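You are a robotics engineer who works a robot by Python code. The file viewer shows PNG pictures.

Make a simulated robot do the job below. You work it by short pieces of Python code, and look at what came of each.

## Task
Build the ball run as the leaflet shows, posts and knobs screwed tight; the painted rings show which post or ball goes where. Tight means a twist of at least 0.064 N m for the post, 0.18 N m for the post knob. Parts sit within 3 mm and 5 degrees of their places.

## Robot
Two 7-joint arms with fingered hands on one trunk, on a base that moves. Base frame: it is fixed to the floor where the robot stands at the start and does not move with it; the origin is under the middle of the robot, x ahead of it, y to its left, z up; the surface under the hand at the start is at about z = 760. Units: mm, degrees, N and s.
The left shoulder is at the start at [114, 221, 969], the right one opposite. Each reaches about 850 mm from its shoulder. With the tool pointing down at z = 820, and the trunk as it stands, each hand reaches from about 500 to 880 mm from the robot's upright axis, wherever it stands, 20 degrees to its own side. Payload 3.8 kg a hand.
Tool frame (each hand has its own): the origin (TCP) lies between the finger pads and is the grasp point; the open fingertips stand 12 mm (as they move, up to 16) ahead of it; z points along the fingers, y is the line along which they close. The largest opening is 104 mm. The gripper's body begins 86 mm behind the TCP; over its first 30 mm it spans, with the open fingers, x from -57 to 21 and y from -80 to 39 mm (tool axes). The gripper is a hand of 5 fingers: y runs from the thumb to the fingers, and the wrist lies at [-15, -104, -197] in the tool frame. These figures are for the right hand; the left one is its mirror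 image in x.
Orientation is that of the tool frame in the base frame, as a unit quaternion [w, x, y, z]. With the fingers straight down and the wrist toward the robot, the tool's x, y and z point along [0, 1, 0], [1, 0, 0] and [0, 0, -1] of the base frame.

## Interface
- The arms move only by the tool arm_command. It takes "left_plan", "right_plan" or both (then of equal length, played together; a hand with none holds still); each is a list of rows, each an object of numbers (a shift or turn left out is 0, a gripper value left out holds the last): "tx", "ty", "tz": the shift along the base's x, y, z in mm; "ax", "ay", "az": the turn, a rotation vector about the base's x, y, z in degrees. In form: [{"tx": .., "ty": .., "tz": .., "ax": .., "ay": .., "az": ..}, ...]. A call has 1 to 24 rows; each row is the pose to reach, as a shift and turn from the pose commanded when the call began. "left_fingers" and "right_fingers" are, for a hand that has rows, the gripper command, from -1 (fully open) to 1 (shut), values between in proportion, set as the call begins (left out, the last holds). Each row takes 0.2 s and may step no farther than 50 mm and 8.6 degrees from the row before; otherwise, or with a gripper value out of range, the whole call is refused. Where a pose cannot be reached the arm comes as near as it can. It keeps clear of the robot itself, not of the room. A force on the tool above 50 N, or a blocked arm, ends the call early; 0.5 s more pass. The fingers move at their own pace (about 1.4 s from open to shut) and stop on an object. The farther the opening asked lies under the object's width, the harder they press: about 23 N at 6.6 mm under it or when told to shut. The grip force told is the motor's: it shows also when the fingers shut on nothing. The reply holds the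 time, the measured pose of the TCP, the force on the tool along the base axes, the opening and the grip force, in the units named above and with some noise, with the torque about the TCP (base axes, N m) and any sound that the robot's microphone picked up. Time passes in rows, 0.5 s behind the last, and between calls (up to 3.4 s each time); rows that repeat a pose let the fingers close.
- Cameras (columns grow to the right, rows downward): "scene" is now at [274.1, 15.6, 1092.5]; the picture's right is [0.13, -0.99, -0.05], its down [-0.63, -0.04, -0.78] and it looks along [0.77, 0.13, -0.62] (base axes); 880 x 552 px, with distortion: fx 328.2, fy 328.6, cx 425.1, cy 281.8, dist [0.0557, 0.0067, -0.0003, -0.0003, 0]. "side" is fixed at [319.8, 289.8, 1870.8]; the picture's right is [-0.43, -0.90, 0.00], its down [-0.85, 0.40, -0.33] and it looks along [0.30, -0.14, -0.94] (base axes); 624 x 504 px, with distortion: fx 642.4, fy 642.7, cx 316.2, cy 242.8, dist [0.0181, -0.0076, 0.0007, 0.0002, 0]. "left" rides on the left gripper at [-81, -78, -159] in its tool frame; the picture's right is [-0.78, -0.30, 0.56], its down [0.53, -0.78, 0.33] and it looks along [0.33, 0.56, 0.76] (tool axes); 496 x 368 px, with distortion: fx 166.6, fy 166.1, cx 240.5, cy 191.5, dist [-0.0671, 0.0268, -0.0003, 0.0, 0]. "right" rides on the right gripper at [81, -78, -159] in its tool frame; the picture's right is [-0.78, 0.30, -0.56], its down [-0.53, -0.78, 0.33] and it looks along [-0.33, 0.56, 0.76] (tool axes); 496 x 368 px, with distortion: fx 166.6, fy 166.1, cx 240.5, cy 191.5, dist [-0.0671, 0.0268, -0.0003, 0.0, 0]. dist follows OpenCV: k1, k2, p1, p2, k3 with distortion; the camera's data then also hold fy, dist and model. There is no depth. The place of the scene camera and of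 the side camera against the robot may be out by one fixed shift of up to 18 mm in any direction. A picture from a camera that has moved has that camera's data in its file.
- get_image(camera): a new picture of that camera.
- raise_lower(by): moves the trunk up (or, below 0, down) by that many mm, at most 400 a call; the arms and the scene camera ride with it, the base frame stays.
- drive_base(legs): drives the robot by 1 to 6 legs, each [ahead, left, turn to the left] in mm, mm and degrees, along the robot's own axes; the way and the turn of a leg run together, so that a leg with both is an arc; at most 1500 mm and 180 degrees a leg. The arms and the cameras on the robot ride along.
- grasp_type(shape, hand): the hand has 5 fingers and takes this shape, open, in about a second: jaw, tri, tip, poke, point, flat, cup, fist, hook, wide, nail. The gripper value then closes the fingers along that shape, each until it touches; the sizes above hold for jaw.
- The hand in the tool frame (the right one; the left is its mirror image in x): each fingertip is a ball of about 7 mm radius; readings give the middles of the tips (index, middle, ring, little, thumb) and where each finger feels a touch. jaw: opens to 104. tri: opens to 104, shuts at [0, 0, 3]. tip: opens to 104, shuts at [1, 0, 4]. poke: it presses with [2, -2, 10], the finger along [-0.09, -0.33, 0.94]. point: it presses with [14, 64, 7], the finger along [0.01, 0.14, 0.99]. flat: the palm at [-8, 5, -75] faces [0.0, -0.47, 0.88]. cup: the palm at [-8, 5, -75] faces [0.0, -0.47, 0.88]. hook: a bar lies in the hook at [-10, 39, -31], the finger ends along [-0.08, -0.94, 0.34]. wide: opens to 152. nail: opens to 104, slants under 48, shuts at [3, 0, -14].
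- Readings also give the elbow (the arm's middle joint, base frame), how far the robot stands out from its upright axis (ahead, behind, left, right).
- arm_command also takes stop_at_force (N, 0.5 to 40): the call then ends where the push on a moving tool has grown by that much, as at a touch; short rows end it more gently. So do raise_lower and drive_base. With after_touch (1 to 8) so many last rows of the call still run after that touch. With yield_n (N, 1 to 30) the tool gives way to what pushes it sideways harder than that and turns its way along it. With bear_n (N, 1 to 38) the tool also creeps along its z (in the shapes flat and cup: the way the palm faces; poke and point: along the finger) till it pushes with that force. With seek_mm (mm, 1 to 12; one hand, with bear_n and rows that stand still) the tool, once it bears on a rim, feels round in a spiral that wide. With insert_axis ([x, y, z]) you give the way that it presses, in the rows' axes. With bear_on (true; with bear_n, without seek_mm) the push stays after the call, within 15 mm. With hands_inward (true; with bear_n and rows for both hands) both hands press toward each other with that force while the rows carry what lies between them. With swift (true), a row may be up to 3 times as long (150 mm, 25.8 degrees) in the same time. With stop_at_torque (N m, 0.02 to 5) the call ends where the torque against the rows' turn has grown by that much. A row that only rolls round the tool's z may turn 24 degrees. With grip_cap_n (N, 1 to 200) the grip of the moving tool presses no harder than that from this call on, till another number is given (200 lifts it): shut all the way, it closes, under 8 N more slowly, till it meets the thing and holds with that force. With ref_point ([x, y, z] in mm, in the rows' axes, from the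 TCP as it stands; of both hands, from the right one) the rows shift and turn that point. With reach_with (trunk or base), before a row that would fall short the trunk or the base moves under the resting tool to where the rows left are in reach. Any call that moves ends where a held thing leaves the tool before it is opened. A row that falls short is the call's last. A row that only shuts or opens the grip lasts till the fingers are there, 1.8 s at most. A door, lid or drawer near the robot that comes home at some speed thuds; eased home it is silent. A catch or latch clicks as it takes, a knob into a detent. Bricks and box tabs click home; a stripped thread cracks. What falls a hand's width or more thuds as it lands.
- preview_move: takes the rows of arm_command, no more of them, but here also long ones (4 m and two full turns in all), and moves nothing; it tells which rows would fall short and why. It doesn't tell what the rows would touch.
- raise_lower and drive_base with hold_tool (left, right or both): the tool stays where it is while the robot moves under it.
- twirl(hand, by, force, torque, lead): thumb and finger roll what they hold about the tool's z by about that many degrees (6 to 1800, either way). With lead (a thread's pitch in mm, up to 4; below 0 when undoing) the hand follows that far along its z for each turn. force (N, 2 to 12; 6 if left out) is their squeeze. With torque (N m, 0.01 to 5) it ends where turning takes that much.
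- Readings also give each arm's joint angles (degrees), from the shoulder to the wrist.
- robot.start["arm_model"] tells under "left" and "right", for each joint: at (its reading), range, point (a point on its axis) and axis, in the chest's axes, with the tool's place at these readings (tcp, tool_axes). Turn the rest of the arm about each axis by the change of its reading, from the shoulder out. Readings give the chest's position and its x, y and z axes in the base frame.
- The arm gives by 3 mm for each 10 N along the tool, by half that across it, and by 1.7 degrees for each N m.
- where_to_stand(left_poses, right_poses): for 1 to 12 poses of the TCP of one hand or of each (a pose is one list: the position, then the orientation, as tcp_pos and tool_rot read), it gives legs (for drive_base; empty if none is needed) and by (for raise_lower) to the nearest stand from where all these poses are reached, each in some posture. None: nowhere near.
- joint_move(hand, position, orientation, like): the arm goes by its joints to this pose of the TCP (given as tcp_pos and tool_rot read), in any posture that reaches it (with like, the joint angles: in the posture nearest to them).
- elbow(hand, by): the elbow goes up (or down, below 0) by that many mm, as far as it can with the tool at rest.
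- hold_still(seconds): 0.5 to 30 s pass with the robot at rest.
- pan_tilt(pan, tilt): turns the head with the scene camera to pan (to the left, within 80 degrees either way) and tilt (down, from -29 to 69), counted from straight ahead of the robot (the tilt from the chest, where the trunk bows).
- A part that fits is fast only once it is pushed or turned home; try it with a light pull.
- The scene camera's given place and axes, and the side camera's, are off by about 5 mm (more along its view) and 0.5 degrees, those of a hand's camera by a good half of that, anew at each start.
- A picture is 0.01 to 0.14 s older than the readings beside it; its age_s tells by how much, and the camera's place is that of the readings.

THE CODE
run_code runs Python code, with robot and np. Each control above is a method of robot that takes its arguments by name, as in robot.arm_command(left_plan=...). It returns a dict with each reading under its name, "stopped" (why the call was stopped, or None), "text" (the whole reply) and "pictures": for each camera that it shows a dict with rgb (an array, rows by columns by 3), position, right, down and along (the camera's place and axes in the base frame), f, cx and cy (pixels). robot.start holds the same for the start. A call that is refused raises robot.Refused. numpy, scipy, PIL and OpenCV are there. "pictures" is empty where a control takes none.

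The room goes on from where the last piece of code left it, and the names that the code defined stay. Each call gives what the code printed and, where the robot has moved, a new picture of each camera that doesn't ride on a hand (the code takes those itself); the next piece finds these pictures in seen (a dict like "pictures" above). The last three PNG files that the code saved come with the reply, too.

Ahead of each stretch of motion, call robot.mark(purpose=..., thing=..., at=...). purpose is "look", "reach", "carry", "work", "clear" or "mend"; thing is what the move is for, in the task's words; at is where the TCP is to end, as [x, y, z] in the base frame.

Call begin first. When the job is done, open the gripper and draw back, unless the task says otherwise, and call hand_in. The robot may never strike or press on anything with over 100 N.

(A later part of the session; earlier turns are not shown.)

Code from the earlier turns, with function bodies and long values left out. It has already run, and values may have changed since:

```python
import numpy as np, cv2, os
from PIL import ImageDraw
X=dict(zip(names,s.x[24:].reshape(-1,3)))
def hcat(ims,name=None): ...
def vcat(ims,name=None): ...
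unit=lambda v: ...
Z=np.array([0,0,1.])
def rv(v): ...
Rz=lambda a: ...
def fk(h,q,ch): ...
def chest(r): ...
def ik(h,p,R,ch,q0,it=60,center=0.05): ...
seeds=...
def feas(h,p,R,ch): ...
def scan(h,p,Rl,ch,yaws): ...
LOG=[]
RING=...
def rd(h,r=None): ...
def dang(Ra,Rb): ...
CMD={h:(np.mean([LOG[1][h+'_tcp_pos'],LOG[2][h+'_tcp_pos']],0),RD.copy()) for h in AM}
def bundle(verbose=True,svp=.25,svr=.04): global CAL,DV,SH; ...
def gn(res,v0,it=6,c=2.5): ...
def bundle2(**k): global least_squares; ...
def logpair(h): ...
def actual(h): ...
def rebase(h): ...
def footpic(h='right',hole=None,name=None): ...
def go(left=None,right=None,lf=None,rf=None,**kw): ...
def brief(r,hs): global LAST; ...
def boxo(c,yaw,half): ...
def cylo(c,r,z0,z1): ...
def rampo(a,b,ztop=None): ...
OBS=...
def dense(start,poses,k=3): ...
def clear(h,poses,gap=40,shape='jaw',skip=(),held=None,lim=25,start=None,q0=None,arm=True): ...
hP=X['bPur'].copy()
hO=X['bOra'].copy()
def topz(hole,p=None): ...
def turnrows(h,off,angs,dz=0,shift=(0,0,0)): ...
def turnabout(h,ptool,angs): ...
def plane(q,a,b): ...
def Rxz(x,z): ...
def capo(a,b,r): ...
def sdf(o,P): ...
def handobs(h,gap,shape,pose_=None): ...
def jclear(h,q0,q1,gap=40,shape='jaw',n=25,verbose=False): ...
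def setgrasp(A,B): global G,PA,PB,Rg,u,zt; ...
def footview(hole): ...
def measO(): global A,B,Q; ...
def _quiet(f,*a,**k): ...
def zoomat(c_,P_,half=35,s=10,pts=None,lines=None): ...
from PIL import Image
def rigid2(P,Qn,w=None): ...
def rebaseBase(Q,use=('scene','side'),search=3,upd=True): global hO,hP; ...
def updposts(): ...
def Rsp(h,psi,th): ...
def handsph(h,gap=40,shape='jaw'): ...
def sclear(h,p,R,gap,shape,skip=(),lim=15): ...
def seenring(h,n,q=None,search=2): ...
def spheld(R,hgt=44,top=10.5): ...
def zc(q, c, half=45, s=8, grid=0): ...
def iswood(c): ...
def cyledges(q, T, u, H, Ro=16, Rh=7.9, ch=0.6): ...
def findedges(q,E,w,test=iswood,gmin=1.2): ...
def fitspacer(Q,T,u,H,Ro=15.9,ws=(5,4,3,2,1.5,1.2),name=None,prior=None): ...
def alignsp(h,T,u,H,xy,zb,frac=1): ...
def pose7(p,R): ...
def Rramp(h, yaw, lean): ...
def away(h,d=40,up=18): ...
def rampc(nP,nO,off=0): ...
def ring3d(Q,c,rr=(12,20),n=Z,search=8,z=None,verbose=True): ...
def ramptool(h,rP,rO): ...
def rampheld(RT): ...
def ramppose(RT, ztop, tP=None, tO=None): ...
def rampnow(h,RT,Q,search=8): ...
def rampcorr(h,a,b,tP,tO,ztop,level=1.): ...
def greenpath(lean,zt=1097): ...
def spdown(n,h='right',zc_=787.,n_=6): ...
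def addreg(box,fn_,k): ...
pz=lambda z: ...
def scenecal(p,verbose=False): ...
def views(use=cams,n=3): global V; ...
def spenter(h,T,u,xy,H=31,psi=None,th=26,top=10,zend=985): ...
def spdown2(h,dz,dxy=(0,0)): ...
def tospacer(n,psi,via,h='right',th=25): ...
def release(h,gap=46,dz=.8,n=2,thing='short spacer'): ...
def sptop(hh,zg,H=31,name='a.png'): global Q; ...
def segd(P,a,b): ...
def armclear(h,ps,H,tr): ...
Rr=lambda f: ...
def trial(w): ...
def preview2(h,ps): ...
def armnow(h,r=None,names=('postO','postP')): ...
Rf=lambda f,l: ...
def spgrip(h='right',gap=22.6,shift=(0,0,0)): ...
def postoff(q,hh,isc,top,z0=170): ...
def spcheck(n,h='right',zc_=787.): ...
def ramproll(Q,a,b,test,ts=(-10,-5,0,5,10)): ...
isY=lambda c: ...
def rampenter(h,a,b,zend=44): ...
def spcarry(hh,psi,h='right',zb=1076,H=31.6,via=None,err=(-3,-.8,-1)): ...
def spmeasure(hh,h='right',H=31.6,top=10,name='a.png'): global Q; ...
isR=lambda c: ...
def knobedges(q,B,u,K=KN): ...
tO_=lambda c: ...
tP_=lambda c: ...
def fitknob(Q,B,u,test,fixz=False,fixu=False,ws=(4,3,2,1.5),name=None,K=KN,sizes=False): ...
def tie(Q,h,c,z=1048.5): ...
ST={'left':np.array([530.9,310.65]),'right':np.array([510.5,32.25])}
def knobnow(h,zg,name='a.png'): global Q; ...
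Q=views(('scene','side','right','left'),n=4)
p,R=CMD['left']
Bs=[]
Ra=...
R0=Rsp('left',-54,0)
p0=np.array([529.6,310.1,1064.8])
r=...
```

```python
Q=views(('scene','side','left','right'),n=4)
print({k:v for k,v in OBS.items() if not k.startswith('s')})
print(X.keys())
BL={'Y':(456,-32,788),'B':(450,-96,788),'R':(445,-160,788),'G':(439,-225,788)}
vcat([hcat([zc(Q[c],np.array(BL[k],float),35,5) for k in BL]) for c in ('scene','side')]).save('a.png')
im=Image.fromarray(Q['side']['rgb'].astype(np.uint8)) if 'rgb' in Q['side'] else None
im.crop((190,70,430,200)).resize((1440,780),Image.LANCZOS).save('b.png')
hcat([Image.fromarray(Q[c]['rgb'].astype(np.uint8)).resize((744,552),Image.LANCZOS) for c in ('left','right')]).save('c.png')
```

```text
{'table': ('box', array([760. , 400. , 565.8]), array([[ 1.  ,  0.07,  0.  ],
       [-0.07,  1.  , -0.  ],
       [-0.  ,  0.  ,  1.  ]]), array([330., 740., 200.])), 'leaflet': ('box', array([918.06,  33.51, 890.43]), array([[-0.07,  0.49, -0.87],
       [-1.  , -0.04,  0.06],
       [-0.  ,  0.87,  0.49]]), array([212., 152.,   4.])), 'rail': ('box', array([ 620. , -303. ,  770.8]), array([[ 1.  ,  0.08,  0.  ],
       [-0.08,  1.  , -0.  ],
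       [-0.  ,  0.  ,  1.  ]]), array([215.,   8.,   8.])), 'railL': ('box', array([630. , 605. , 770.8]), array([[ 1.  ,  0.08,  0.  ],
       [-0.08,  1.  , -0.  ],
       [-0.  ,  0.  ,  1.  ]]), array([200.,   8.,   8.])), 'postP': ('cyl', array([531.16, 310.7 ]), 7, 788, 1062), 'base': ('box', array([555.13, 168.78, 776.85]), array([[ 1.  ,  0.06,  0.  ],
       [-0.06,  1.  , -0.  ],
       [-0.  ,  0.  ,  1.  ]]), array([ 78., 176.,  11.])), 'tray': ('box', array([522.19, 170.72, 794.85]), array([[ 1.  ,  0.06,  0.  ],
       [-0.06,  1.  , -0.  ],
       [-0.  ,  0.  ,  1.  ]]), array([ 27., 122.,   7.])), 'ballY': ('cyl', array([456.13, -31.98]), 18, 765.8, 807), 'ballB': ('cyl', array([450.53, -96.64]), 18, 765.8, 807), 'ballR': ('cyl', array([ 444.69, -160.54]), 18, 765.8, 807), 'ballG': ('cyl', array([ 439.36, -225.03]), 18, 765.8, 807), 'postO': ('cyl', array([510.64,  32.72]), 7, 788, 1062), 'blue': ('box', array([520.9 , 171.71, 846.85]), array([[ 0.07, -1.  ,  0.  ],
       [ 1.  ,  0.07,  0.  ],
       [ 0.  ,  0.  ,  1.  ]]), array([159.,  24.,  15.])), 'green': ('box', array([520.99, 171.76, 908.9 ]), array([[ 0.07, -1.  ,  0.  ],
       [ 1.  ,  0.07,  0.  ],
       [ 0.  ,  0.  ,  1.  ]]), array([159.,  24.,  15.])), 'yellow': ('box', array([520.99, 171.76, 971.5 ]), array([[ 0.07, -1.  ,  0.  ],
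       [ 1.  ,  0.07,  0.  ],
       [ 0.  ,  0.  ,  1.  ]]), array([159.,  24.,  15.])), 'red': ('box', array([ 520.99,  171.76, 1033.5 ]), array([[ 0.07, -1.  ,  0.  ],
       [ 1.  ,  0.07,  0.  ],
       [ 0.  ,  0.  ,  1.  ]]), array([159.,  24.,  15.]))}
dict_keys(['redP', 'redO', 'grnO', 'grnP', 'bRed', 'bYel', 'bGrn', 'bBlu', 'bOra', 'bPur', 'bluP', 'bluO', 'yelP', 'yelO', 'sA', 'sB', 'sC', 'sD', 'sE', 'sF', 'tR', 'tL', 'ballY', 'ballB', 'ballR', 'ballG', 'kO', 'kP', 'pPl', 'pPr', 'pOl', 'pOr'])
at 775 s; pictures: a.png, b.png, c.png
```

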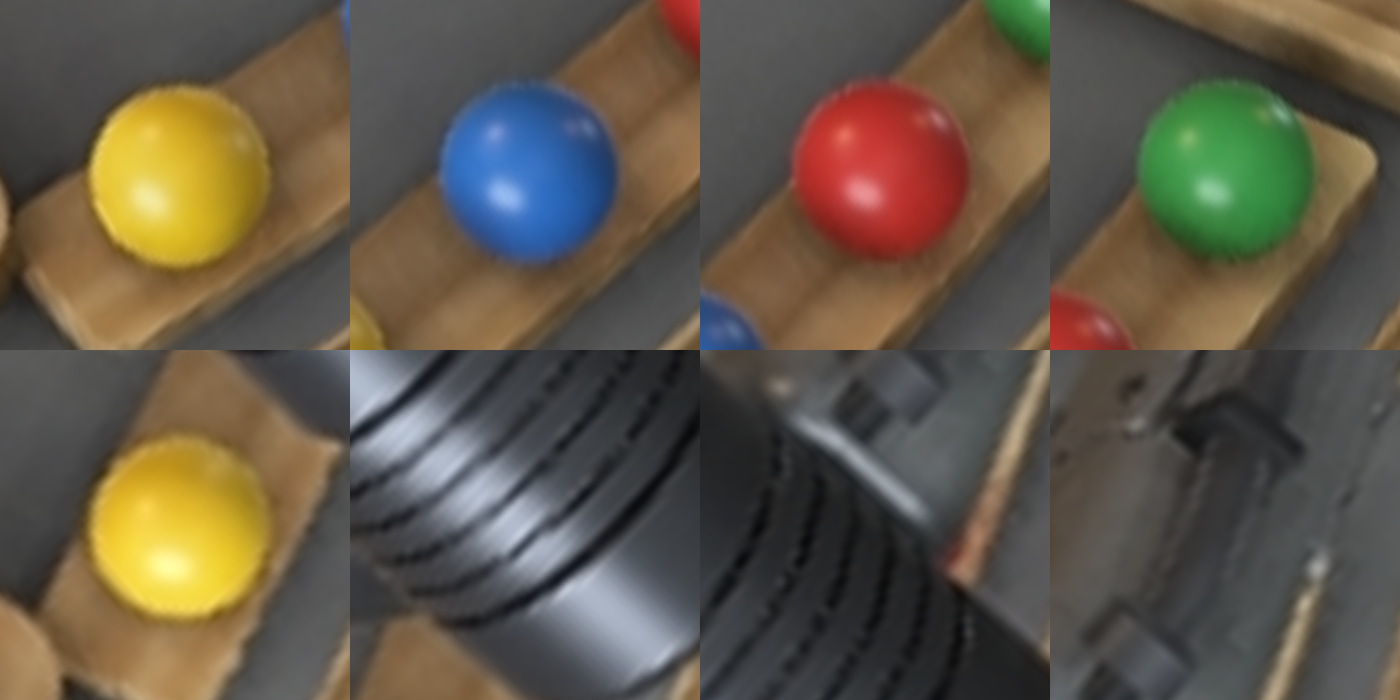

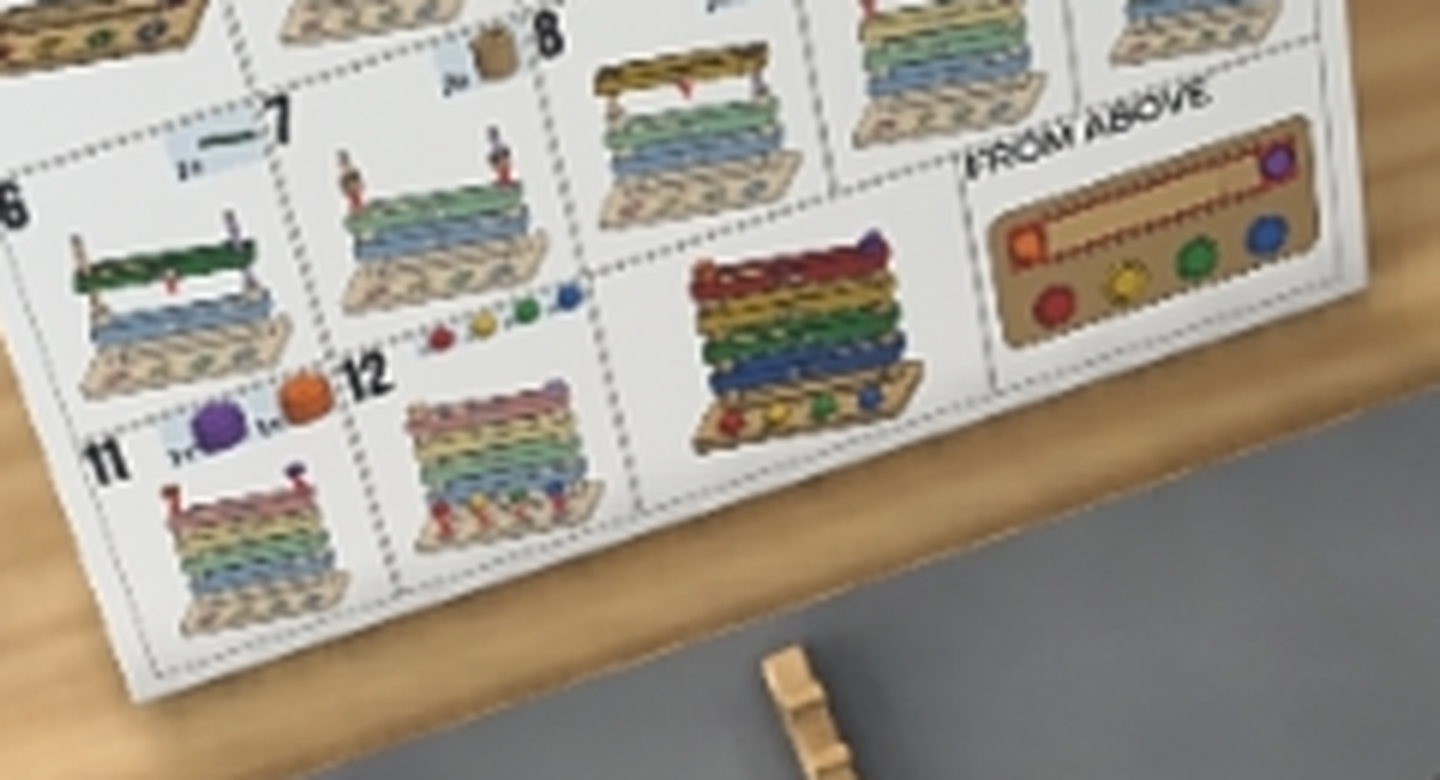

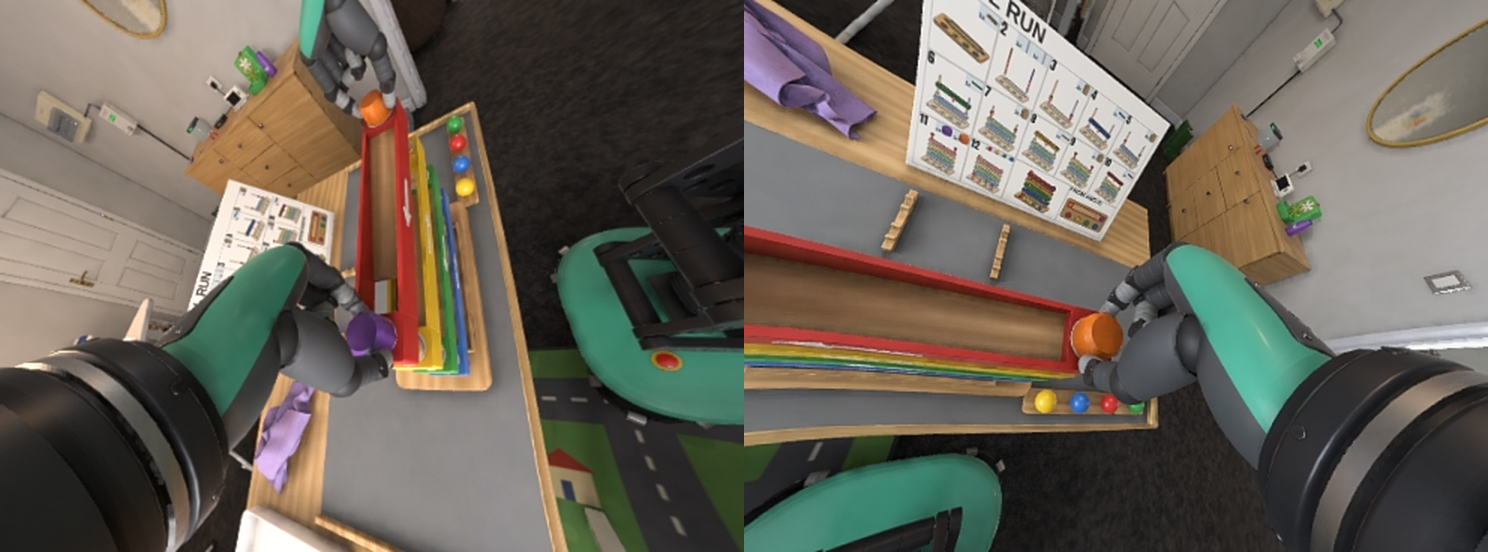

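```python
def ballt(k):
    def t_(o):
        r_,g_,b_=[float(v) for v in o[:3]]; m=max(r_,g_,b_,1)
        if k=='Y': return r_>110 and g_>.68*r_ and b_<.42*r_
        if k=='B': return b_>1.45*r_ and b_>1.15*g_ and b_>45
        if k=='R': return r_>2.1*g_ and r_>2.1*b_ and r_>55
        if k=='G': return g_>1.35*r_ and g_>1.25*b_ and g_>40
    return t_
def balledges(q,c,r,n=48):
    v=c-q['position']; D=np.linalg.norm(v); v=v/D; U=unit(np.cross(v,Z)); W=np.cross(U,v); sa=r/D; ca=np.sqrt(1-sa*sa); E=[]
    for a in np.linspace(0,2*np.pi,n,endpoint=False):
        m=(np.cos(a)*U+np.sin(a)*W)*ca-v*sa; E.append((c+m*r,m,0))
    return E
def fitball(Q,c,k,r=18.,fixz=False,fixr=True,ws=(5,3,2,1.5),ims=None,pr=True):
    c=np.array(c,float)
    for w in ws:
        ob=[]
        for cn,q in Q.items():
            if (c-q['position'])@q['along']<.35*np.linalg.norm(c-q['position']): continue
            E=balledges(q,c,r); F=findedges(q,E,w,test=ballt(k),gmin=.6); ob+=[(cn,e[0],e[1],f) for e,f in zip(E,F) if f is not None]
        if len(ob)<6: print(k,'too few'); return c,r
        M=np.array([o[2] for o in ob]);d=np.array([(o[3]-o[1])@o[2] for o in ob]); J=np.c_[M,np.ones(len(d))]
        pw=np.array([.03,.03,50 if fixz else .03,2 if fixr else .03]); x=np.zeros(4)
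        for it in range(12):
            wt=1/(1+((J@x-d)/max(.4,w/3))**2) if it else np.ones(len(d)); x=np.linalg.solve((J*wt[:,None]).T@J+np.diag(pw**2),(J*wt[:,None]).T@d)
        c=c+x[:3]; r=r if fixr else r+x[3]
    rs=J@x-d
    if pr: print(k,{cn:(sum(o[0]==cn for o in ob),round(float(np.median(np.abs([r_ for r_,o in zip(rs,ob) if o[0]==cn] or [0]))),2)) for cn in Q},'c',c.round(2),'r %.2f'%(r+(x[3] if fixr else 0)))
    if ims is not None:
        for cn,q in Q.items():
            im=zc(q,c,40,5); dr=ImageDraw.Draw(im); D=np.linalg.norm(c-q['position']); rr=r/np.sqrt(1-(r/D)**2)*5; dr.ellipse([200-rr,200-rr,200+rr,200+rr],outline=(255,0,255)); ims.append(im)
    return c,r
for k in BL:
    print(X['ball'+k])
    for use in (('scene','side'),('scene','side','left','right'),('scene','right')):
        if k!='Y' and 'side' in use: use=tuple(u for u in use if u!='side')
        fitball({c:Q[c] for c in use},BL[k],k,fixr=len(use)==1)
    fitball({'scene':Q['scene']},BL[k],k,fixz=True,fixr=False)
print(robot.start['stands out'],robot.start['chest position'],robot.start['trunk travel left (down, up)'])
print([(x['clock'],x['stands out'],x['chest position'],x['trunk travel left (down, up)']) for x in LOG[::25]])
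```

```text
[456.13 -31.98 787.28]
Y {'scene': (47, 0.16), 'side': (33, 0.14)} c [454.92 -32.01 789.21] r 17.84
Y {'scene': (46, 0.14), 'side': (30, 0.18), 'left': (5, 0.04), 'right': (11, 0.1)} c [455.19 -32.35 788.46] r 17.91
Y {'scene': (47, 0.11), 'right': (17, 0.12)} c [455.83 -32.98 787.09] r 17.96
Y {'scene': (45, 0.09)} c [455.39 -32.66 788.  ] r 17.93
[450.53 -96.64 787.72]
B {'scene': (35, 0.13)} c [452.51 -99.98 782.85] r 18.00
B {'scene': (31, 0.07), 'left': (4, 0.06), 'right': (9, 0.02)} c [450.07 -97.   788.18] r 17.74
B {'scene': (30, 0.08), 'right': (9, 0.03)} c [449.81 -96.67 788.81] r 17.71
B {'scene': (36, 0.12)} c [450.25 -97.25 788.  ] r 17.76
[ 444.69 -160.54  789.3 ]
R {'scene': (27, 0.16)} c [ 447.27 -165.27  782.29] r 18.02
R {'scene': (32, 0.17), 'left': (6, 0.02), 'right': (10, 0.02)} c [ 444.72 -161.43  788.2 ] r 17.64
R {'scene': (34, 0.16), 'right': (8, 0.12)} c [ 445.04 -161.92  787.58] r 17.68
R {'scene': (31, 0.17)} c [ 444.86 -161.66  788.  ] r 17.67
[ 439.36 -225.03  788.91]
G {'scene': (33, 0.15)} c [ 442.24 -231.93  781.83] r 17.98
G {'scene': (36, 0.15), 'left': (5, 0.06), 'right': (8, 0.08)} c [ 439.79 -227.05  787.62] r 17.73
G {'scene': (33, 0.16), 'right': (9, 0.1)} c [ 439.73 -226.83  787.86] r 17.72
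G {'scene': (34, 0.15)} c [ 439.68 -226.8   788.  ] r 17.69
[553.0, 316.0, 538.0, 483.0] [76.0, 0.3, 983.6] [-75.0, 381.0]
[(2.1, [551.0, 379.0, 533.0, 486.0], [138.3, 150.9, 985.6], [-75.0, 381.0]), (116.9, [699.0, 379.0, 536.0, 321.0], [82.1, 149.2, 1121.4], [-195.0, 261.0]), (196.3, [510.0, 379.0, 533.0, 506.0], [81.1, 149.6, 1123.2], [-195.0, 261.0]), (299.8, [580.0, 379.0, 427.0, 584.0], [80.1, 151.1, 1123.5], [-197.0, 260.0]), (401.1, [636.0, 379.0, 481.0, 351.0], [80.4, 151.1, 1123.9], [-197.0, 260.0]), (488.3, [636.0, 379.0, 481.0, 338.0], [79.7, 151.0, 1124.4], [-198.0, 259.0]), (571.1, [790.0, 379.0, 410.0, 484.0], [80.0, 150.5, 1127.8], [-202.0, 255.0]), (695.4, [512.0, 379.0, 527.0, 472.0], [79.1, 150.5, 1129.4], [-201.0, 255.0])]
at 775 s; pictures: none, as the robot has not moved
```

```python
BL={'Y':np.array([455.3,-32.3,788.2]),'B':np.array([450.1,-97.0,788.2]),'R':np.array([444.8,-161.4,788.2]),'G':np.array([439.6,-226.3,788.2])}
HN={'R':'bRed','Y':'bYel','G':'bGrn','B':'bBlu'}
print({k:X[n].round(1) for k,n in HN.items()},hP,hO,{n:RING[n] for n in HN.values()})
OBS['kP']=cylo((529.6,310.2),18,1048,1072); OBS['kO']=cylo((509.7,32.6),18,1048,1072)
OBS['tower']=boxo((520.5,171.5,920),85.8,(160,25,129))
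OBS['rack1']=boxo((735,70,782),-4,(58,8,17)); OBS['rack2']=boxo((735,228,782),-4,(58,8,17))
OBS['btray']=boxo((447.5,-129,771),85.4,(128,24,5.5))
for k in BL: OBS['ball'+k]=('sph',BL[k][None].copy(),np.array([18.]))
print([k for k in OBS]); print(seeds)
def armsph(pts):
    P=np.vstack([np.linspace(pts[5],pts[3],16)[1:],np.linspace(pts[3],pts[1],5)[1:]]); t_=np.linspace(0,1,16)[1:]
    return P,np.r_[np.interp(t_,[0,.08,.2,.6,.8,.9,1],[50,45,32,34,42,60,70]),[50]*4]
def swivels(h,p,R,ch,q0,n=9,step=6):
    q,e,a,pts=ik(h,p,R,ch,q0,it=40)
    if e>1 or a>.5: return []
    out=[(q,pts)]
    for sg in (1,-1):
        qq=q.copy(); prev=None
        for i in range(n):
            pp,RR,pts,axs=fk(h,qq,ch); J=np.vstack([np.cross(axs,pp-pts).T/300,axs.T]); nv=np.linalg.svd(J)[2][-1]
            if prev is None: nv=nv*sg*np.sign(nv[2])
            elif nv@prev<0: nv=-nv
            prev=nv; qq,e,a,pts=ik(h,p,R,ch,qq+nv*step*2,it=4,center=0)
            if e>1 or a>.5: break
            out.append((qq,pts))
    return out
ch=chest(LAST)
for h,k in (('right','Y'),('right','R'),('left','G'),('left','B')):
    s=1 if h=='right' else -1; c=np.r_[X[HN[k]][:2],803.]; print(h,k)
    for psi in (35,45,55,65,75,86):
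        row=[]
        for th in (10,20,30,40):
            R=Rsp(h,s*psi-4.2,th); p=c-R@np.array([0,0,2.5]); hc=sclear(h,p,R,36,'tri',lim=200); tw=hc['tower'][0]; bs=hc['base'][0]
            sw=swivels(h,p,R,ch,seeds[h][0] if False else np.array([60,50,-60,70,60,-40,0.]))
            if not sw:
                b=feas(h,p,R,ch); sw=swivels(h,p,R,ch,b[1]) if b else []
            ac=[(sdf(OBS['tower'],armsph(pts)[0])-armsph(pts)[1]).min() for q,pts in sw]
            row.append('th%d hand %3d base %2d arm %s'%(th,tw,bs,'%3d..%3d'%(min(ac),max(ac)) if ac else '   --   '))
        print('  psi',psi,' | '.join(row))
```

```text
{'R': array([591.7,  46.5, 787.8]), 'Y': array([597.8, 126.7, 787.8]), 'G': array([603.4, 205.5, 787.8]), 'B': array([609.3, 285.2, 787.8])} [531.26 310.75 787.85] [510.71  32.78 787.84] {'bRed': (20, 28), 'bYel': (20, 28), 'bGrn': (20, 28), 'bBlu': (20, 28)}
['table', 'leaflet', 'rail', 'railL', 'postP', 'base', 'tray', 'ballY', 'ballB', 'ballR', 'ballG', 'postO', 's1P', 's1O', 'blue', 's2P', 's2O', 'green', 's3P', 's3O', 'yellow', 's4P', 's4O', 'red', 'kP', 'kO', 'tower', 'rack1', 'rack2', 'btray']
{'left': [array([ 135.5,   59.9,  -53.4,  119.4,   97. , -115.2,   59. ]), array([ 30.,  30., -20.,  90.,   0.,   0.,   0.]), array([ 60.,  60., -60.,  90.,  60., -70.,  40.]), array([ 20.,  40.,   0., 100.,  60., -30.,   0.])], 'right': [array([ 129.8,   44. ,  -54.7,  112. ,   85. , -115.2,   62.7]), array([ 30.,  30., -20.,  90.,   0.,   0.,   0.]), array([ 60.,  60., -60.,  90.,  60., -70.,  40.]), array([ 20.,  40.,   0., 100.,  60., -30.,   0.])]}
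right Y
  psi 35 th10 hand -51 base  4 arm -62..-47 | th20 hand -42 base  3 arm -36..-21 | th30 hand -24 base  2 arm -10..  5 | th40 hand  -6 base  1 arm  14.. 30
  psi 45 th10 hand -35 base  4 arm -49..-38 | th20 hand -36 base  3 arm -23.. -7 | th30 hand -14 base  2 arm   0.. 20 | th40 hand   7 base  1 arm  17.. 45
  psi 55 th10 hand -40 base  4 arm -39..-20 | th20 hand -28 base  3 arm -13.. 10 | th30 hand  -2 base  2 arm   1.. 38 | th40 hand  22 base  1 arm  12.. 63
  psi 65 th10 hand -46 base  4 arm -27.. -1 | th20 hand -18 base  3 arm -14.. 27 | th30 hand  10 base  2 arm  -3.. 52 | th40 hand  37 base  1 arm   5.. 63
  psi 75 th10 hand -36 base  4 arm -26.. 13 | th20 hand  -7 base  3 arm -18.. 38 | th30 hand  23 base  2 arm  -9.. 48 | th40 hand  41 base  1 arm   0.. 43
  psi 86 th10 hand -23 base  4 arm -28.. 25 | th20 hand   7 base  3 arm -24.. 35 | th30 hand  38 base  2 arm -17.. 29 | th40 hand  42 base  1 arm    --   
right R
  psi 35 th10 hand -33 base  4 arm  16.. 30 | th20 hand -34 base  3 arm  42.. 56 | th30 hand  -9 base  2 arm  66.. 80 | th40 hand  19 base  1 arm  89..103
  psi 45 th10 hand -35 base  4 arm  24.. 38 | th20 hand -22 base  3 arm  48.. 62 | th30 hand   1 base  2 arm  73.. 87 | th40 hand  30 base  1 arm  83..110
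  psi 55 th10 hand -28 base  4 arm  30.. 45 | th20 hand -10 base  3 arm  55.. 69 | th30 hand  13 base  2 arm  69.. 94 | th40 hand  33 base  1 arm  73..116
  psi 65 th10 hand -13 base  4 arm  38.. 52 | th20 hand   0 base  3 arm  57.. 76 | th30 hand  25 base  2 arm  61..101 | th40 hand  37 base  1 arm  64..123
  psi 75 th10 hand   0 base  4 arm  44.. 59 | th20 hand  10 base  3 arm  50.. 83 | th30 hand  36 base  2 arm  52..107 | th40 hand  41 base  1 arm  53..107
  psi 86 th10 hand  11 base  4 arm  40.. 67 | th20 hand  24 base  3 arm  41.. 91 | th30 hand  41 base  2 arm  48.. 93 | th40 hand  41 base  1 arm  43.. 43
left G
  psi 35 th10 hand -51 base  4 arm -65..-50 | th20 hand -42 base  3 arm -39..-25 | th30 hand -24 base  2 arm -13..  1 | th40 hand  -6 base  1 arm   1.. 25
  psi 45 th10 hand -35 base  4 arm -50..-42 | th20 hand -36 base  3 arm -30..-12 | th30 hand -14 base  2 arm -13.. 15 | th40 hand   7 base  1 arm  -4.. 40
  psi 55 th10 hand -40 base  4 arm -44..-24 | th20 hand -28 base  3 arm -28..  4 | th30 hand  -2 base  2 arm -18.. 30 | th40 hand  22 base  1 arm -11.. 44
  psi 65 th10 hand -46 base  4 arm -38..-10 | th20 hand -18 base  3 arm -32.. 17 | th30 hand   9 base  2 arm -25.. 27 | th40 hand  37 base  1 arm -18.. 24
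  psi 75 th10 hand -37 base  4 arm -41..  3 | th20 hand  -7 base  3 arm -38.. 14 | th30 hand  23 base  2 arm -33.. 12 | th40 hand  41 base  1 arm    --   
  psi 86 th10 hand -23 base  4 arm -46..  3 | th20 hand   6 base  3 arm -45..  2 | th30 hand  38 base  2 arm -37..-35 | th40 hand  41 base  1 arm    --   
left B
  psi 35 th10 hand -33 base  4 arm  12.. 26 | th20 hand -34 base  3 arm  37.. 51 | th30 hand  -8 base  2 arm  55.. 75 | th40 hand  19 base  1 arm  63.. 97
  psi 45 th10 hand -35 base  4 arm  20.. 33 | th20 hand -21 base  3 arm  40.. 57 | th30 hand   1 base  2 arm  49.. 81 | th40 hand  30 base  1 arm  54..103
  psi 55 th10 hand -27 base  4 arm  26.. 39 | th20 hand -10 base  3 arm  36.. 63 | th30 hand  13 base  2 arm  40.. 87 | th40 hand  33 base  1 arm  44..104
  psi 65 th10 hand -13 base  4 arm  27.. 46 | th20 hand   0 base  3 arm  28.. 70 | th30 hand  25 base  2 arm  31.. 88 | th40 hand  37 base  1 arm  35.. 73
  psi 75 th10 hand   0 base  4 arm  22.. 53 | th20 hand  11 base  3 arm  20.. 75 | th30 hand  37 base  2 arm  21.. 69 | th40 hand  41 base  1 arm    --   
  psi 86 th10 hand  12 base  4 arm  14.. 60 | th20 hand  24 base  3 arm  17.. 62 | th30 hand  41 base  2 arm    --    | th40 hand  42 base  1 arm    --
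at 775 s; pictures: none, as the robot has not moved
```

```python
for k in 'GB':
    for th in (-30,-15,0,15):
        print(k,th,scan('left',BL[k]+[0,0,3],Rsp('left',0,th),ch,range(-120,1,15)))
for k in 'YR':
    for th in (0,20,35):
        print(k,th,scan('right',BL[k]+[0,0,3],Rsp('right',0,th),ch,range(0,121,15)))
def swv(h,r):
    p_,R_,pts,_=fk(h,np.array(r[h+'_joint angles']),chest(r)); return swv2(h,pts)
def swv2(h,pts):
    a=unit(pts[5]-pts[1]); e=pts[3]-pts[1]; e=e-a*(e@a); dn=unit(-Z+a*a[2]); o=np.cross(a,dn)*(1 if h=='left' else -1)
    return round(float(np.degrees(np.arctan2(e@o,e@dn)))),round(float(np.linalg.norm(e)))
for h in ('left','right'):
    print(h,[(int(x['clock']),np.round(x[h+'_tcp_pos']).astype(int).tolist(),swv(h,x)) for x in LOG[::6] if x['clock']>300])
```

```text
G -30 -120:-- -105:-- -90:-- -75:-- -60:-- -45:-- -30:-- -15:-- 0:--
G -15 -120:-- -105:-- -90:-- -75:-- -60:-- -45:-- -30:-- -15:-- 0:--
G 0 -120:-- -105:-- -90:-- -75:-- -60:-- -45:-- -30:-- -15:-- 0:--
G 15 -120:-- -105:-- -90:-- -75:-- -60:-- -45:-- -30:-- -15:-- 0:--
B -30 -120:22 -105:21 -90:18 -75:12 -60:10 -45:2 -30:-- -15:-- 0:--
B -15 -120:20 -105:20 -90:19 -75:17 -60:13 -45:10 -30:4 -15:-- 0:--
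B 0 -120:11 -105:16 -90:19 -75:20 -60:19 -45:16 -30:11 -15:8 0:3
B 15 -120:-- -105:7 -90:15 -75:20 -60:23 -45:23 -30:21 -15:17 0:11
Y 0 0:3 15:5 30:7 45:12 60:17 75:22 90:28 105:34 120:36
Y 20 0:6 15:11 30:17 45:24 60:32 75:39 90:38 105:28 120:19
Y 35 0:11 15:19 30:27 45:36 60:41 75:38 90:26 105:16 120:9
R 0 0:6 15:9 30:14 45:19 60:25 75:31 90:36 105:41 120:32
R 20 0:14 15:21 30:28 45:35 60:36 75:38 90:32 105:22 120:14
R 35 0:22 15:25 30:21 45:23 60:28 75:29 90:18 105:9 120:12
left [(307, [738, 361, 865], (78, 192)), (345, [529, 316, 944], (85, 267)), (360, [673, 531, 784], (75, 63)), (383, [651, 443, 850], (84, 134)), (407, [651, 443, 850], (84, 133)), (428, [651, 443, 850], (84, 134)), (454, [651, 443, 850], (84, 135)), (473, [651, 443, 850], (84, 134)), (491, [652, 443, 849], (85, 134)), (509, [652, 443, 849], (84, 134)), (531, [523, 185, 1018], (100, 250)), (554, [782, 363, 843], (89, 117)), (571, [782, 363, 843], (90, 118)), (600, [782, 363, 843], (90, 119)), (607, [783, 358, 782], (89, 98)), (617, [531, 311, 1073], (88, 257)), (694, [531, 311, 1074], (88, 257)), (770, [530, 309, 1065], (73, 242))]
right [(307, [593, -176, 860], (94, 235)), (345, [508, 34, 943], (80, 272)), (360, [524, -103, 833], (96, 250)), (383, [525, -105, 791], (98, 244)), (407, [530, -36, 830], (91, 260)), (428, [671, -130, 842], (85, 211)), (454, [520, 173, 1074], (89, 134)), (473, [603, -45, 844], (102, 235)), (491, [546, 248, 987], (116, 238)), (509, [509, 35, 949], (94, 271)), (531, [511, -242, 831], (98, 226)), (554, [590, -245, 832], (101, 192)), (571, [755, -146, 844], (97, 153)), (600, [614, -110, 838], (94, 224)), (607, [614, -110, 782], (98, 217)), (617, [509, 31, 1076], (87, 255)), (694, [509, 32, 1067], (97, 257)), (770, [509, 32, 1067], (97, 257))]
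at 775 s; pictures: none, as the robot has not moved
```

```python
seenc=set()
for x in LOG:
    c_=chest(x); key=int(c_[0][2]//8)
    if key not in seenc: seenc.add(key); print(x['clock'],c_[0],np.degrees(np.arcsin(c_[1][0,2])).round(1),x['trunk travel left (down, up)'],x['robot x, y, heading'])
p_,R_,pts,_=fk('left',np.array(LAST['left_joint angles']),ch); print(pts.round(),np.linalg.norm(pts[3]-pts[1]),np.linalg.norm(pts[5]-pts[3]))
chL=chest(LOG[0]) if LOG[0]['clock']>1 else chest(LOG[1]); print(chL)
def chi(f,dx=0,dy=0):
    a,b=chest(LAST),chL; return (a[0]*(1-f)+b[0]*f+[dx,dy,0],rv(dang(b[1],a[1])*f)@a[1])
for f in (.5,.75,1):
    c_=chi(f); print('f',f,fk('left',np.array(LAST['left_joint angles']),c_)[2][1].round())
    for th in (-20,0,15): print('  G',th,scan('left',BL['G']+[0,0,3],Rsp('left',0,th),c_,range(-120,1,15)))
```

```text
2.1 [138.3 150.9 985.6] 21.4 [-75.0, 381.0] [62.9, 161.2, -0.1]
4.2 [  81.8  150.7 1123. ] 10.0 [-195.0, 261.0] [62.9, 161.1, -0.1]
25.8 [  82.4  150.4 1119.2] 10.2 [-193.0, 263.0] [62.9, 161.1, -0.1]
554.8 [  78.   150.2 1128.9] 9.5 [-199.0, 257.0] [62.9, 161.1, -0.1]
[[ 117.  302. 1125.]
 [ 117.  371. 1125.]
 [ 162.  446. 1117.]
 [ 291.  608. 1111.]
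 [ 375.  559. 1160.]
 [ 508.  412. 1262.]
 [ 519.  381. 1218.]] 293.4231900606501 329.30235894891314
(array([138.3, 150.9, 985.6]), array([[ 0.93, -0.  ,  0.36],
       [ 0.  ,  1.  , -0.01],
       [-0.36,  0.01,  0.93]]))
f 0.5 [ 146.  372. 1049.]
  G -20 -120:-- -105:-- -90:-- -75:-- -60:-- -45:-- -30:-- -15:-- 0:--
  G 0 -120:-- -105:-- -90:-- -75:-- -60:-- -45:-- -30:-- -15:-- 0:--
  G 15 -120:-- -105:-- -90:-- -75:-- -60:-- -45:-- -30:-- -15:-- 0:--
f 0.75 [ 161.  372. 1011.]
  G -20 -120:-- -105:-- -90:-- -75:-- -60:-- -45:-- -30:-- -15:-- 0:--
  G 0 -120:-- -105:-- -90:-- -75:-- -60:-- -45:-- -30:-- -15:-- 0:--
  G 15 -120:-- -105:-- -90:-- -75:-- -60:-- -45:-- -30:-- -15:-- 0:--
f 1 [175. 372. 973.]
  G -20 -120:-- -105:-- -90:-- -75:-- -60:-- -45:-- -30:-- -15:-- 0:--
  G 0 -120:-- -105:-- -90:-- -75:-- -60:-- -45:-- -30:-- -15:-- 0:--
  G 15 -120:-- -105:-- -90:-- -75:-- -60:-- -45:-- -30:-- -15:-- 0:--
at 775 s; pictures: none, as the robot has not moved
```

```python
for yaw,th in ((-90,0),(-75,0),(-60,15),(-100,-15)):
    R=Rsp('left',yaw,th); b=feas('left',BL['B']+[0,0,3],R,ch); 
    for c_ in (ch,chi(1)):
        q,e,a,pts=ik('left',BL['G']+[0,0,3],R,c_,b[1],it=80); print(yaw,th,'B',b[1].round(),'G',q.round(),round(e),round(a),'d',np.linalg.norm(pts[5]-pts[1]).round(),pts[3].round())
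for yaw,th in ((-90,0),(-75,0),(-60,10)):
    R=Rsp('left',yaw,th)
    for k in 'BG':
        w=robot.where_to_stand(left_poses=[pose7(BL[k]+[0,0,3],R)]); print(yaw,th,k,w['text'] if w else w)
```

```text
-90 0 B [ 83.  -4. -95.  77.  81. -46. -11.] G [ 83. -22. -98.  46.  84. -45.  -8.] 114 15 d 595.0 [ 365.  236. 1045.]
-90 0 B [ 83.  -4. -95.  77.  81. -46. -11.] G [109. -22. -84.  63.  80. -57.   7.] 70 12 d 560.0 [435. 236. 963.]
-75 0 B [ 85.  -3. -98.  83.  66. -45.  18.] G [ 83. -22. -99.  51.  70. -46.  17.] 103 13 d 586.0 [ 365.  236. 1046.]
-75 0 B [ 85.  -3. -98.  83.  66. -45.  18.] G [108. -22. -84.  68.  68. -62.  29.] 67 11 d 548.0 [435. 236. 961.]
-60 15 B [ 82.   0. -96.  83.  68. -42.  32.] G [ 80. -22. -96.  50.  72. -43.  29.] 73 9 d 588.0 [ 361.  236. 1033.]
-60 15 B [ 82.   0. -96.  83.  68. -42.  32.] G [104. -22. -82.  69.  69. -59.  42.] 30 5 d 544.0 [433. 236. 944.]
-100 -15 B [  88.   -2. -101.   85.   70.  -39.  -11.] G [  84.  -22. -102.   54.   76.  -41.  -14.] 88 11 d 580.0 [ 367.  236. 1051.]
-100 -15 B [  88.   -2. -101.   85.   70.  -39.  -11.] G [112. -22. -87.  70.  74. -54.   0.] 56 9 d 543.0 [435. 236. 976.]
-90 0 B legs: [[0.0, -75.0, 0.0]]
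by: 0.0
-90 0 G legs: [[75.0, -75.0, 0.0]]
by: -100.0
-75 0 B legs: []
by: -100.0
-75 0 G legs: [[0.0, -150.0, 0.0]]
by: 0.0
-60 10 B legs: []
by: 0.0
-60 10 G legs: [[75.0, -75.0, 0.0]]
by: 0.0
at 775 s; pictures: scene, side
```

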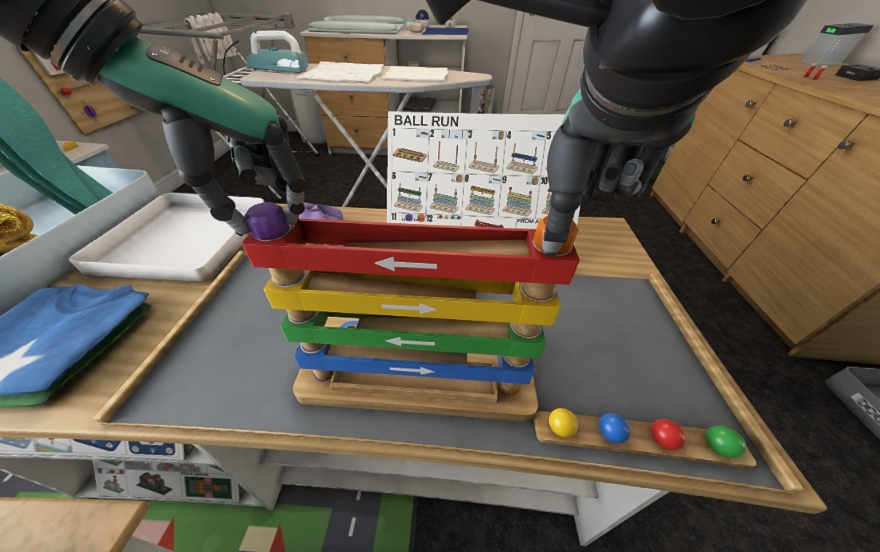

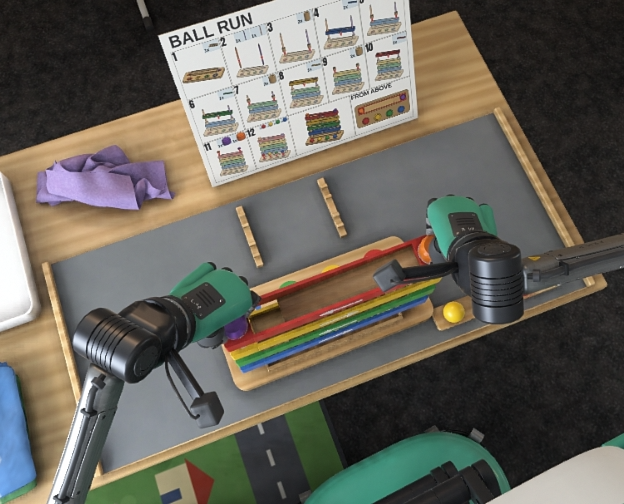

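```python
import time
t0=time.time()
def elbowat(S,W,h,ang,L1=293.4,L2=329.3):
    d=np.linalg.norm(W-S)
    if d>612: return None
    a=(W-S)/d; x=(L1**2-L2**2+d*d)/(2*d); rr=np.sqrt(max(L1**2-x*x,0)); dn=unit(-Z+a*a[2]); o=np.cross(a,dn)*(1 if h=='left' else -1)
    return S+a*x+rr*(np.cos(np.radians(ang))*dn+np.sin(np.radians(ang))*o)
WT={'right':np.array([-15,-104,-197.]),'left':np.array([15,-104,-197.])}
def shoulder(h,c_): return fk(h,np.zeros(7),c_)[2][1]
cand={}
for h in ('left','right'):
    s=1 if h=='right' else -1
    for k in 'RYGB':
        L=[]
        for psi in range(35,101,5):
            for th in range(20,46,5):
                R=Rsp(h,s*psi-4.2,th); p=np.r_[X[HN[k]][:2],803.]-R@np.array([0,0,2.5]); S=handsph(h,36,'tri'); P=S[:,:3]@R.T+p
                L.append((psi,th,(sdf(OBS['tower'],P)-S[:,3]).min(),p+R@WT[h]))
        cand[h,k]=[l for l in L if l[2]>8]
def bestplace(h,k,c_,angs=(90,),thmax=45):
    S=shoulder(h,c_); best=(-99,)
    for psi,th,hc,W in cand[h,k]:
        if th>thmax: continue
        for an in angs:
            E=elbowat(S,W,h,an)
            if E is None: continue
            pts=np.zeros((7,3)); pts[1]=S;pts[3]=E;pts[5]=W; P,rr=armsph(pts); ac=min((sdf(OBS[n],P)-rr).min() for n in ('tower','kO','kP'))
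            if min(ac,hc)>best[0]: best=(round(min(ac,hc)),psi,th,an,round(np.linalg.norm(W-S)))
    return best
for f in (0,.5,1,1.4):
    for dx in (0,40):
        for dy in (0,-80,-150,-220):
            c_=chi(f,dx,dy); print(f,dx,dy,'rG',bestplace('right','G',c_,(90,110)),'lG',bestplace('left','G',c_,(90,110)),'lB',bestplace('left','B',c_),'rY',bestplace('right','Y',c_))
print(time.time()-t0)
```

```text
0 0 0 rG (17, 50, 45, 90, 563) lG (34, 55, 45, 90, 595) lB (39, 70, 35, 90, 611) rY (42, 75, 40, 90, 606)
0 0 -80 rG (23, 50, 45, 90, 582) lG (27, 50, 45, 90, 587) lB (34, 60, 35, 90, 603) rY (40, 70, 40, 90, 605)
0 0 -150 rG (22, 50, 45, 90, 607) lG (18, 45, 45, 110, 589) lB (30, 45, 40, 90, 606) rY (38, 65, 40, 90, 609)
0 0 -220 rG (8, 40, 45, 90, 611) lG (1, 40, 45, 90, 600) lB (11, 40, 35, 90, 610) rY (27, 50, 45, 90, 599)
0 40 0 rG (33, 55, 45, 110, 541) lG (39, 70, 40, 110, 581) lB (44, 80, 35, 90, 593) rY (44, 80, 35, 90, 566)
0 40 -80 rG (36, 65, 45, 90, 592) lG (35, 60, 45, 110, 575) lB (44, 80, 35, 90, 602) rY (44, 80, 35, 90, 581)
0 40 -150 rG (35, 60, 45, 110, 603) lG (27, 50, 45, 90, 566) lB (37, 65, 35, 90, 596) rY (44, 80, 35, 90, 602)
0 40 -220 rG (27, 50, 45, 90, 606) lG (10, 40, 45, 90, 566) lB (30, 45, 40, 90, 604) rY (38, 65, 40, 90, 599)
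0.5 0 0 rG (34, 60, 45, 90, 546) lG (39, 70, 45, 110, 587) lB (44, 80, 35, 90, 586) rY (44, 80, 35, 90, 559)
0.5 0 -80 rG (37, 65, 45, 110, 582) lG (35, 60, 45, 110, 565) lB (44, 80, 35, 90, 596) rY (44, 80, 35, 90, 574)
0.5 0 -150 rG (35, 65, 45, 90, 609) lG (27, 55, 45, 90, 567) lB (38, 65, 40, 90, 604) rY (44, 80, 35, 90, 596)
0.5 0 -220 rG (34, 55, 45, 90, 611) lG (15, 45, 45, 90, 567) lB (32, 50, 40, 90, 605) rY (40, 70, 40, 90, 606)
0.5 40 0 rG (42, 75, 40, 90, 540) lG (44, 80, 35, 90, 543) lB (44, 80, 35, 90, 547) rY (44, 80, 35, 90, 520)
0.5 40 -80 rG (44, 80, 35, 90, 568) lG (39, 70, 45, 110, 550) lB (44, 80, 35, 90, 557) rY (44, 80, 35, 90, 536)
0.5 40 -150 rG (42, 75, 40, 90, 595) lG (34, 55, 45, 90, 529) lB (43, 80, 35, 90, 575) rY (44, 80, 35, 90, 559)
0.5 40 -220 rG (37, 65, 45, 110, 609) lG (20, 50, 45, 90, 543) lB (34, 60, 35, 90, 574) rY (44, 80, 35, 90, 590)
1 0 0 rG (42, 75, 45, 90, 553) lG (44, 80, 35, 90, 546) lB (44, 80, 35, 90, 551) rY (44, 80, 35, 90, 524)
1 0 -80 rG (42, 75, 40, 90, 567) lG (39, 70, 45, 90, 550) lB (44, 80, 35, 90, 561) rY (44, 80, 35, 90, 540)
1 0 -150 rG (42, 75, 40, 90, 597) lG (34, 55, 45, 90, 529) lB (43, 80, 30, 90, 565) rY (44, 80, 35, 90, 562)
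1 0 -220 rG (37, 65, 45, 110, 609) lG (21, 50, 45, 90, 542) lB (34, 60, 35, 90, 577) rY (44, 80, 35, 90, 593)
1 40 0 rG (44, 80, 35, 90, 506) lG (44, 80, 35, 90, 507) lB (44, 80, 35, 90, 511) rY (44, 80, 35, 90, 484)
1 40 -80 rG (44, 80, 35, 90, 535) lG (44, 80, 40, 90, 518) lB (44, 80, 35, 90, 522) rY (44, 80, 35, 90, 501)
1 40 -150 rG (44, 80, 35, 90, 567) lG (37, 65, 45, 90, 513) lB (44, 80, 35, 90, 541) rY (44, 80, 35, 90, 526)
1 40 -220 rG (44, 80, 35, 90, 607) lG (27, 50, 45, 90, 506) lB (39, 70, 35, 90, 557) rY (44, 80, 35, 90, 558)
1.4 0 0 rG (44, 80, 35, 90, 525) lG (44, 80, 35, 90, 526) lB (44, 80, 35, 90, 530) rY (44, 80, 35, 90, 504)
1.4 0 -80 rG (44, 80, 35, 90, 552) lG (42, 75, 40, 90, 526) lB (44, 80, 35, 90, 540) rY (44, 80, 35, 90, 520)
1.4 0 -150 rG (44, 80, 35, 90, 584) lG (35, 60, 45, 110, 517) lB (44, 80, 35, 90, 559) rY (44, 80, 35, 90, 544)
1.4 0 -220 rG (39, 70, 45, 110, 605) lG (27, 50, 45, 90, 520) lB (37, 65, 35, 90, 566) rY (44, 80, 35, 90, 575)
1.4 40 0 rG (44, 80, 35, 90, 487) lG (44, 80, 35, 90, 486) lB (44, 80, 35, 90, 490) rY (44, 80, 35, 90, 464)
1.4 40 -80 rG (44, 80, 35, 90, 516) lG (44, 80, 35, 90, 484) lB (44, 80, 35, 90, 501) rY (44, 80, 35, 90, 482)
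1.4 40 -150 rG (44, 80, 35, 90, 550) lG (39, 70, 45, 90, 499) lB (44, 80, 35, 90, 521) rY (44, 80, 35, 90, 507)
1.4 40 -220 rG (44, 80, 35, 90, 590) lG (29, 55, 45, 90, 495) lB (40, 70, 40, 90, 550) rY (44, 80, 35, 90, 541)
3.773265838623047
at 775 s; pictures: none, as the robot has not moved
```

```python
cand2={}
for k in 'RYGB':
    L=[]
    for psi in range(55,116,5):
        for th in range(20,46,5):
            R=Rsp('right',psi-4.2,th); p=np.r_[X[HN[k]][:2],803.]-R@np.array([0,0,2.5]); S=handsph('right',36,'tri'); P=S[:,:3]@R.T+p
            L.append((psi,th,(sdf(OBS['tower'],P)-S[:,3]).min(),p+R@WT['right']))
    cand['right',k]=[l for l in L if l[2]>8]
for f in (.75,1,1.25,1.5):
    for dx in (0,30):
        for dy in (0,-60,-120):
            c_=chi(f,dx,dy); print(f,dx,dy,'rB',bestplace('right','B',c_,(90,105,120)),'rB40',bestplace('right','B',c_,(95,),40),'rG35',bestplace('right','G',c_,(95,),35),'rG30',bestplace('right','G',c_,(95,),30))
```

```text
0.75 0 0 rB (-2, 55, 45, 90, 536) rB40 (-8, 55, 40, 95, 529) rG35 (30, 70, 35, 95, 533) rG30 (23, 75, 30, 95, 535)
0.75 0 -60 rB (2, 55, 45, 90, 559) rB40 (-4, 55, 40, 95, 553) rG35 (34, 75, 35, 95, 565) rG30 (27, 80, 30, 95, 567)
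0.75 0 -120 rB (-1, 55, 45, 90, 587) rB40 (-6, 55, 40, 95, 582) rG35 (34, 75, 35, 95, 589) rG30 (26, 80, 30, 95, 591)
0.75 30 0 rB (14, 60, 45, 90, 524) rB40 (10, 65, 40, 95, 531) rG35 (41, 80, 35, 95, 532) rG30 (34, 85, 30, 95, 532)
0.75 30 -60 rB (20, 60, 45, 90, 548) rB40 (15, 60, 40, 95, 541) rG35 (44, 80, 35, 95, 551) rG30 (37, 85, 30, 95, 552)
0.75 30 -120 rB (19, 55, 45, 90, 562) rB40 (13, 60, 40, 95, 571) rG35 (44, 80, 35, 95, 576) rG30 (37, 85, 30, 95, 578)
1 0 0 rB (6, 60, 45, 90, 535) rB40 (2, 65, 40, 95, 542) rG35 (35, 75, 35, 95, 531) rG30 (28, 80, 30, 95, 532)
1 0 -60 rB (11, 60, 45, 90, 558) rB40 (6, 60, 40, 95, 552) rG35 (40, 80, 35, 95, 564) rG30 (32, 85, 30, 95, 565)
1 0 -120 rB (11, 55, 45, 90, 571) rB40 (4, 55, 40, 95, 567) rG35 (40, 80, 35, 95, 588) rG30 (30, 85, 30, 95, 591)
1 30 0 rB (24, 65, 45, 90, 523) rB40 (19, 65, 40, 95, 515) rG35 (44, 80, 35, 95, 516) rG30 (39, 90, 30, 95, 529)
1 30 -60 rB (30, 60, 45, 90, 532) rB40 (24, 65, 40, 95, 540) rG35 (44, 80, 35, 95, 536) rG30 (39, 90, 30, 95, 550)
1 30 -120 rB (30, 60, 45, 90, 562) rB40 (24, 60, 40, 95, 556) rG35 (44, 80, 35, 95, 561) rG30 (39, 90, 30, 95, 577)
1.25 0 0 rB (15, 65, 45, 90, 536) rB40 (10, 65, 40, 95, 529) rG35 (40, 80, 35, 95, 532) rG30 (33, 85, 30, 95, 533)
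1.25 0 -60 rB (21, 60, 45, 90, 544) rB40 (15, 60, 40, 95, 539) rG35 (44, 80, 35, 95, 551) rG30 (37, 85, 30, 95, 553)
1.25 0 -120 rB (20, 55, 45, 90, 558) rB40 (14, 60, 40, 95, 569) rG35 (44, 80, 35, 95, 576) rG30 (37, 85, 30, 95, 579)
1.25 30 0 rB (32, 65, 45, 90, 508) rB40 (27, 70, 40, 95, 516) rG35 (44, 80, 35, 95, 503) rG30 (39, 90, 30, 95, 517)
1.25 30 -60 rB (38, 65, 45, 90, 534) rB40 (32, 65, 40, 95, 528) rG35 (44, 80, 35, 95, 523) rG30 (39, 90, 30, 95, 539)
1.25 30 -120 rB (38, 65, 45, 90, 564) rB40 (32, 65, 40, 95, 559) rG35 (44, 80, 35, 95, 549) rG30 (39, 90, 30, 95, 566)
1.5 0 0 rB (23, 65, 45, 90, 525) rB40 (16, 65, 40, 95, 518) rG35 (44, 80, 35, 95, 521) rG30 (37, 85, 30, 95, 523)
1.5 0 -60 rB (29, 60, 45, 90, 533) rB40 (22, 60, 40, 95, 529) rG35 (44, 80, 35, 95, 541) rG30 (39, 90, 30, 95, 557)
1.5 0 -120 rB (29, 60, 45, 90, 563) rB40 (22, 60, 40, 95, 560) rG35 (44, 80, 35, 95, 566) rG30 (39, 90, 30, 95, 583)
1.5 30 0 rB (39, 70, 45, 90, 513) rB40 (34, 70, 40, 95, 506) rG35 (44, 80, 35, 95, 493) rG30 (39, 90, 30, 95, 507)
1.5 30 -60 rB (40, 70, 40, 90, 533) rB40 (40, 70, 40, 95, 533) rG35 (44, 80, 35, 95, 513) rG30 (39, 90, 30, 95, 530)
1.5 30 -120 rB (40, 70, 45, 90, 570) rB40 (39, 70, 40, 95, 565) rG35 (44, 80, 35, 95, 540) rG30 (39, 90, 30, 95, 558)
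at 775 s; pictures: none, as the robot has not moved
```

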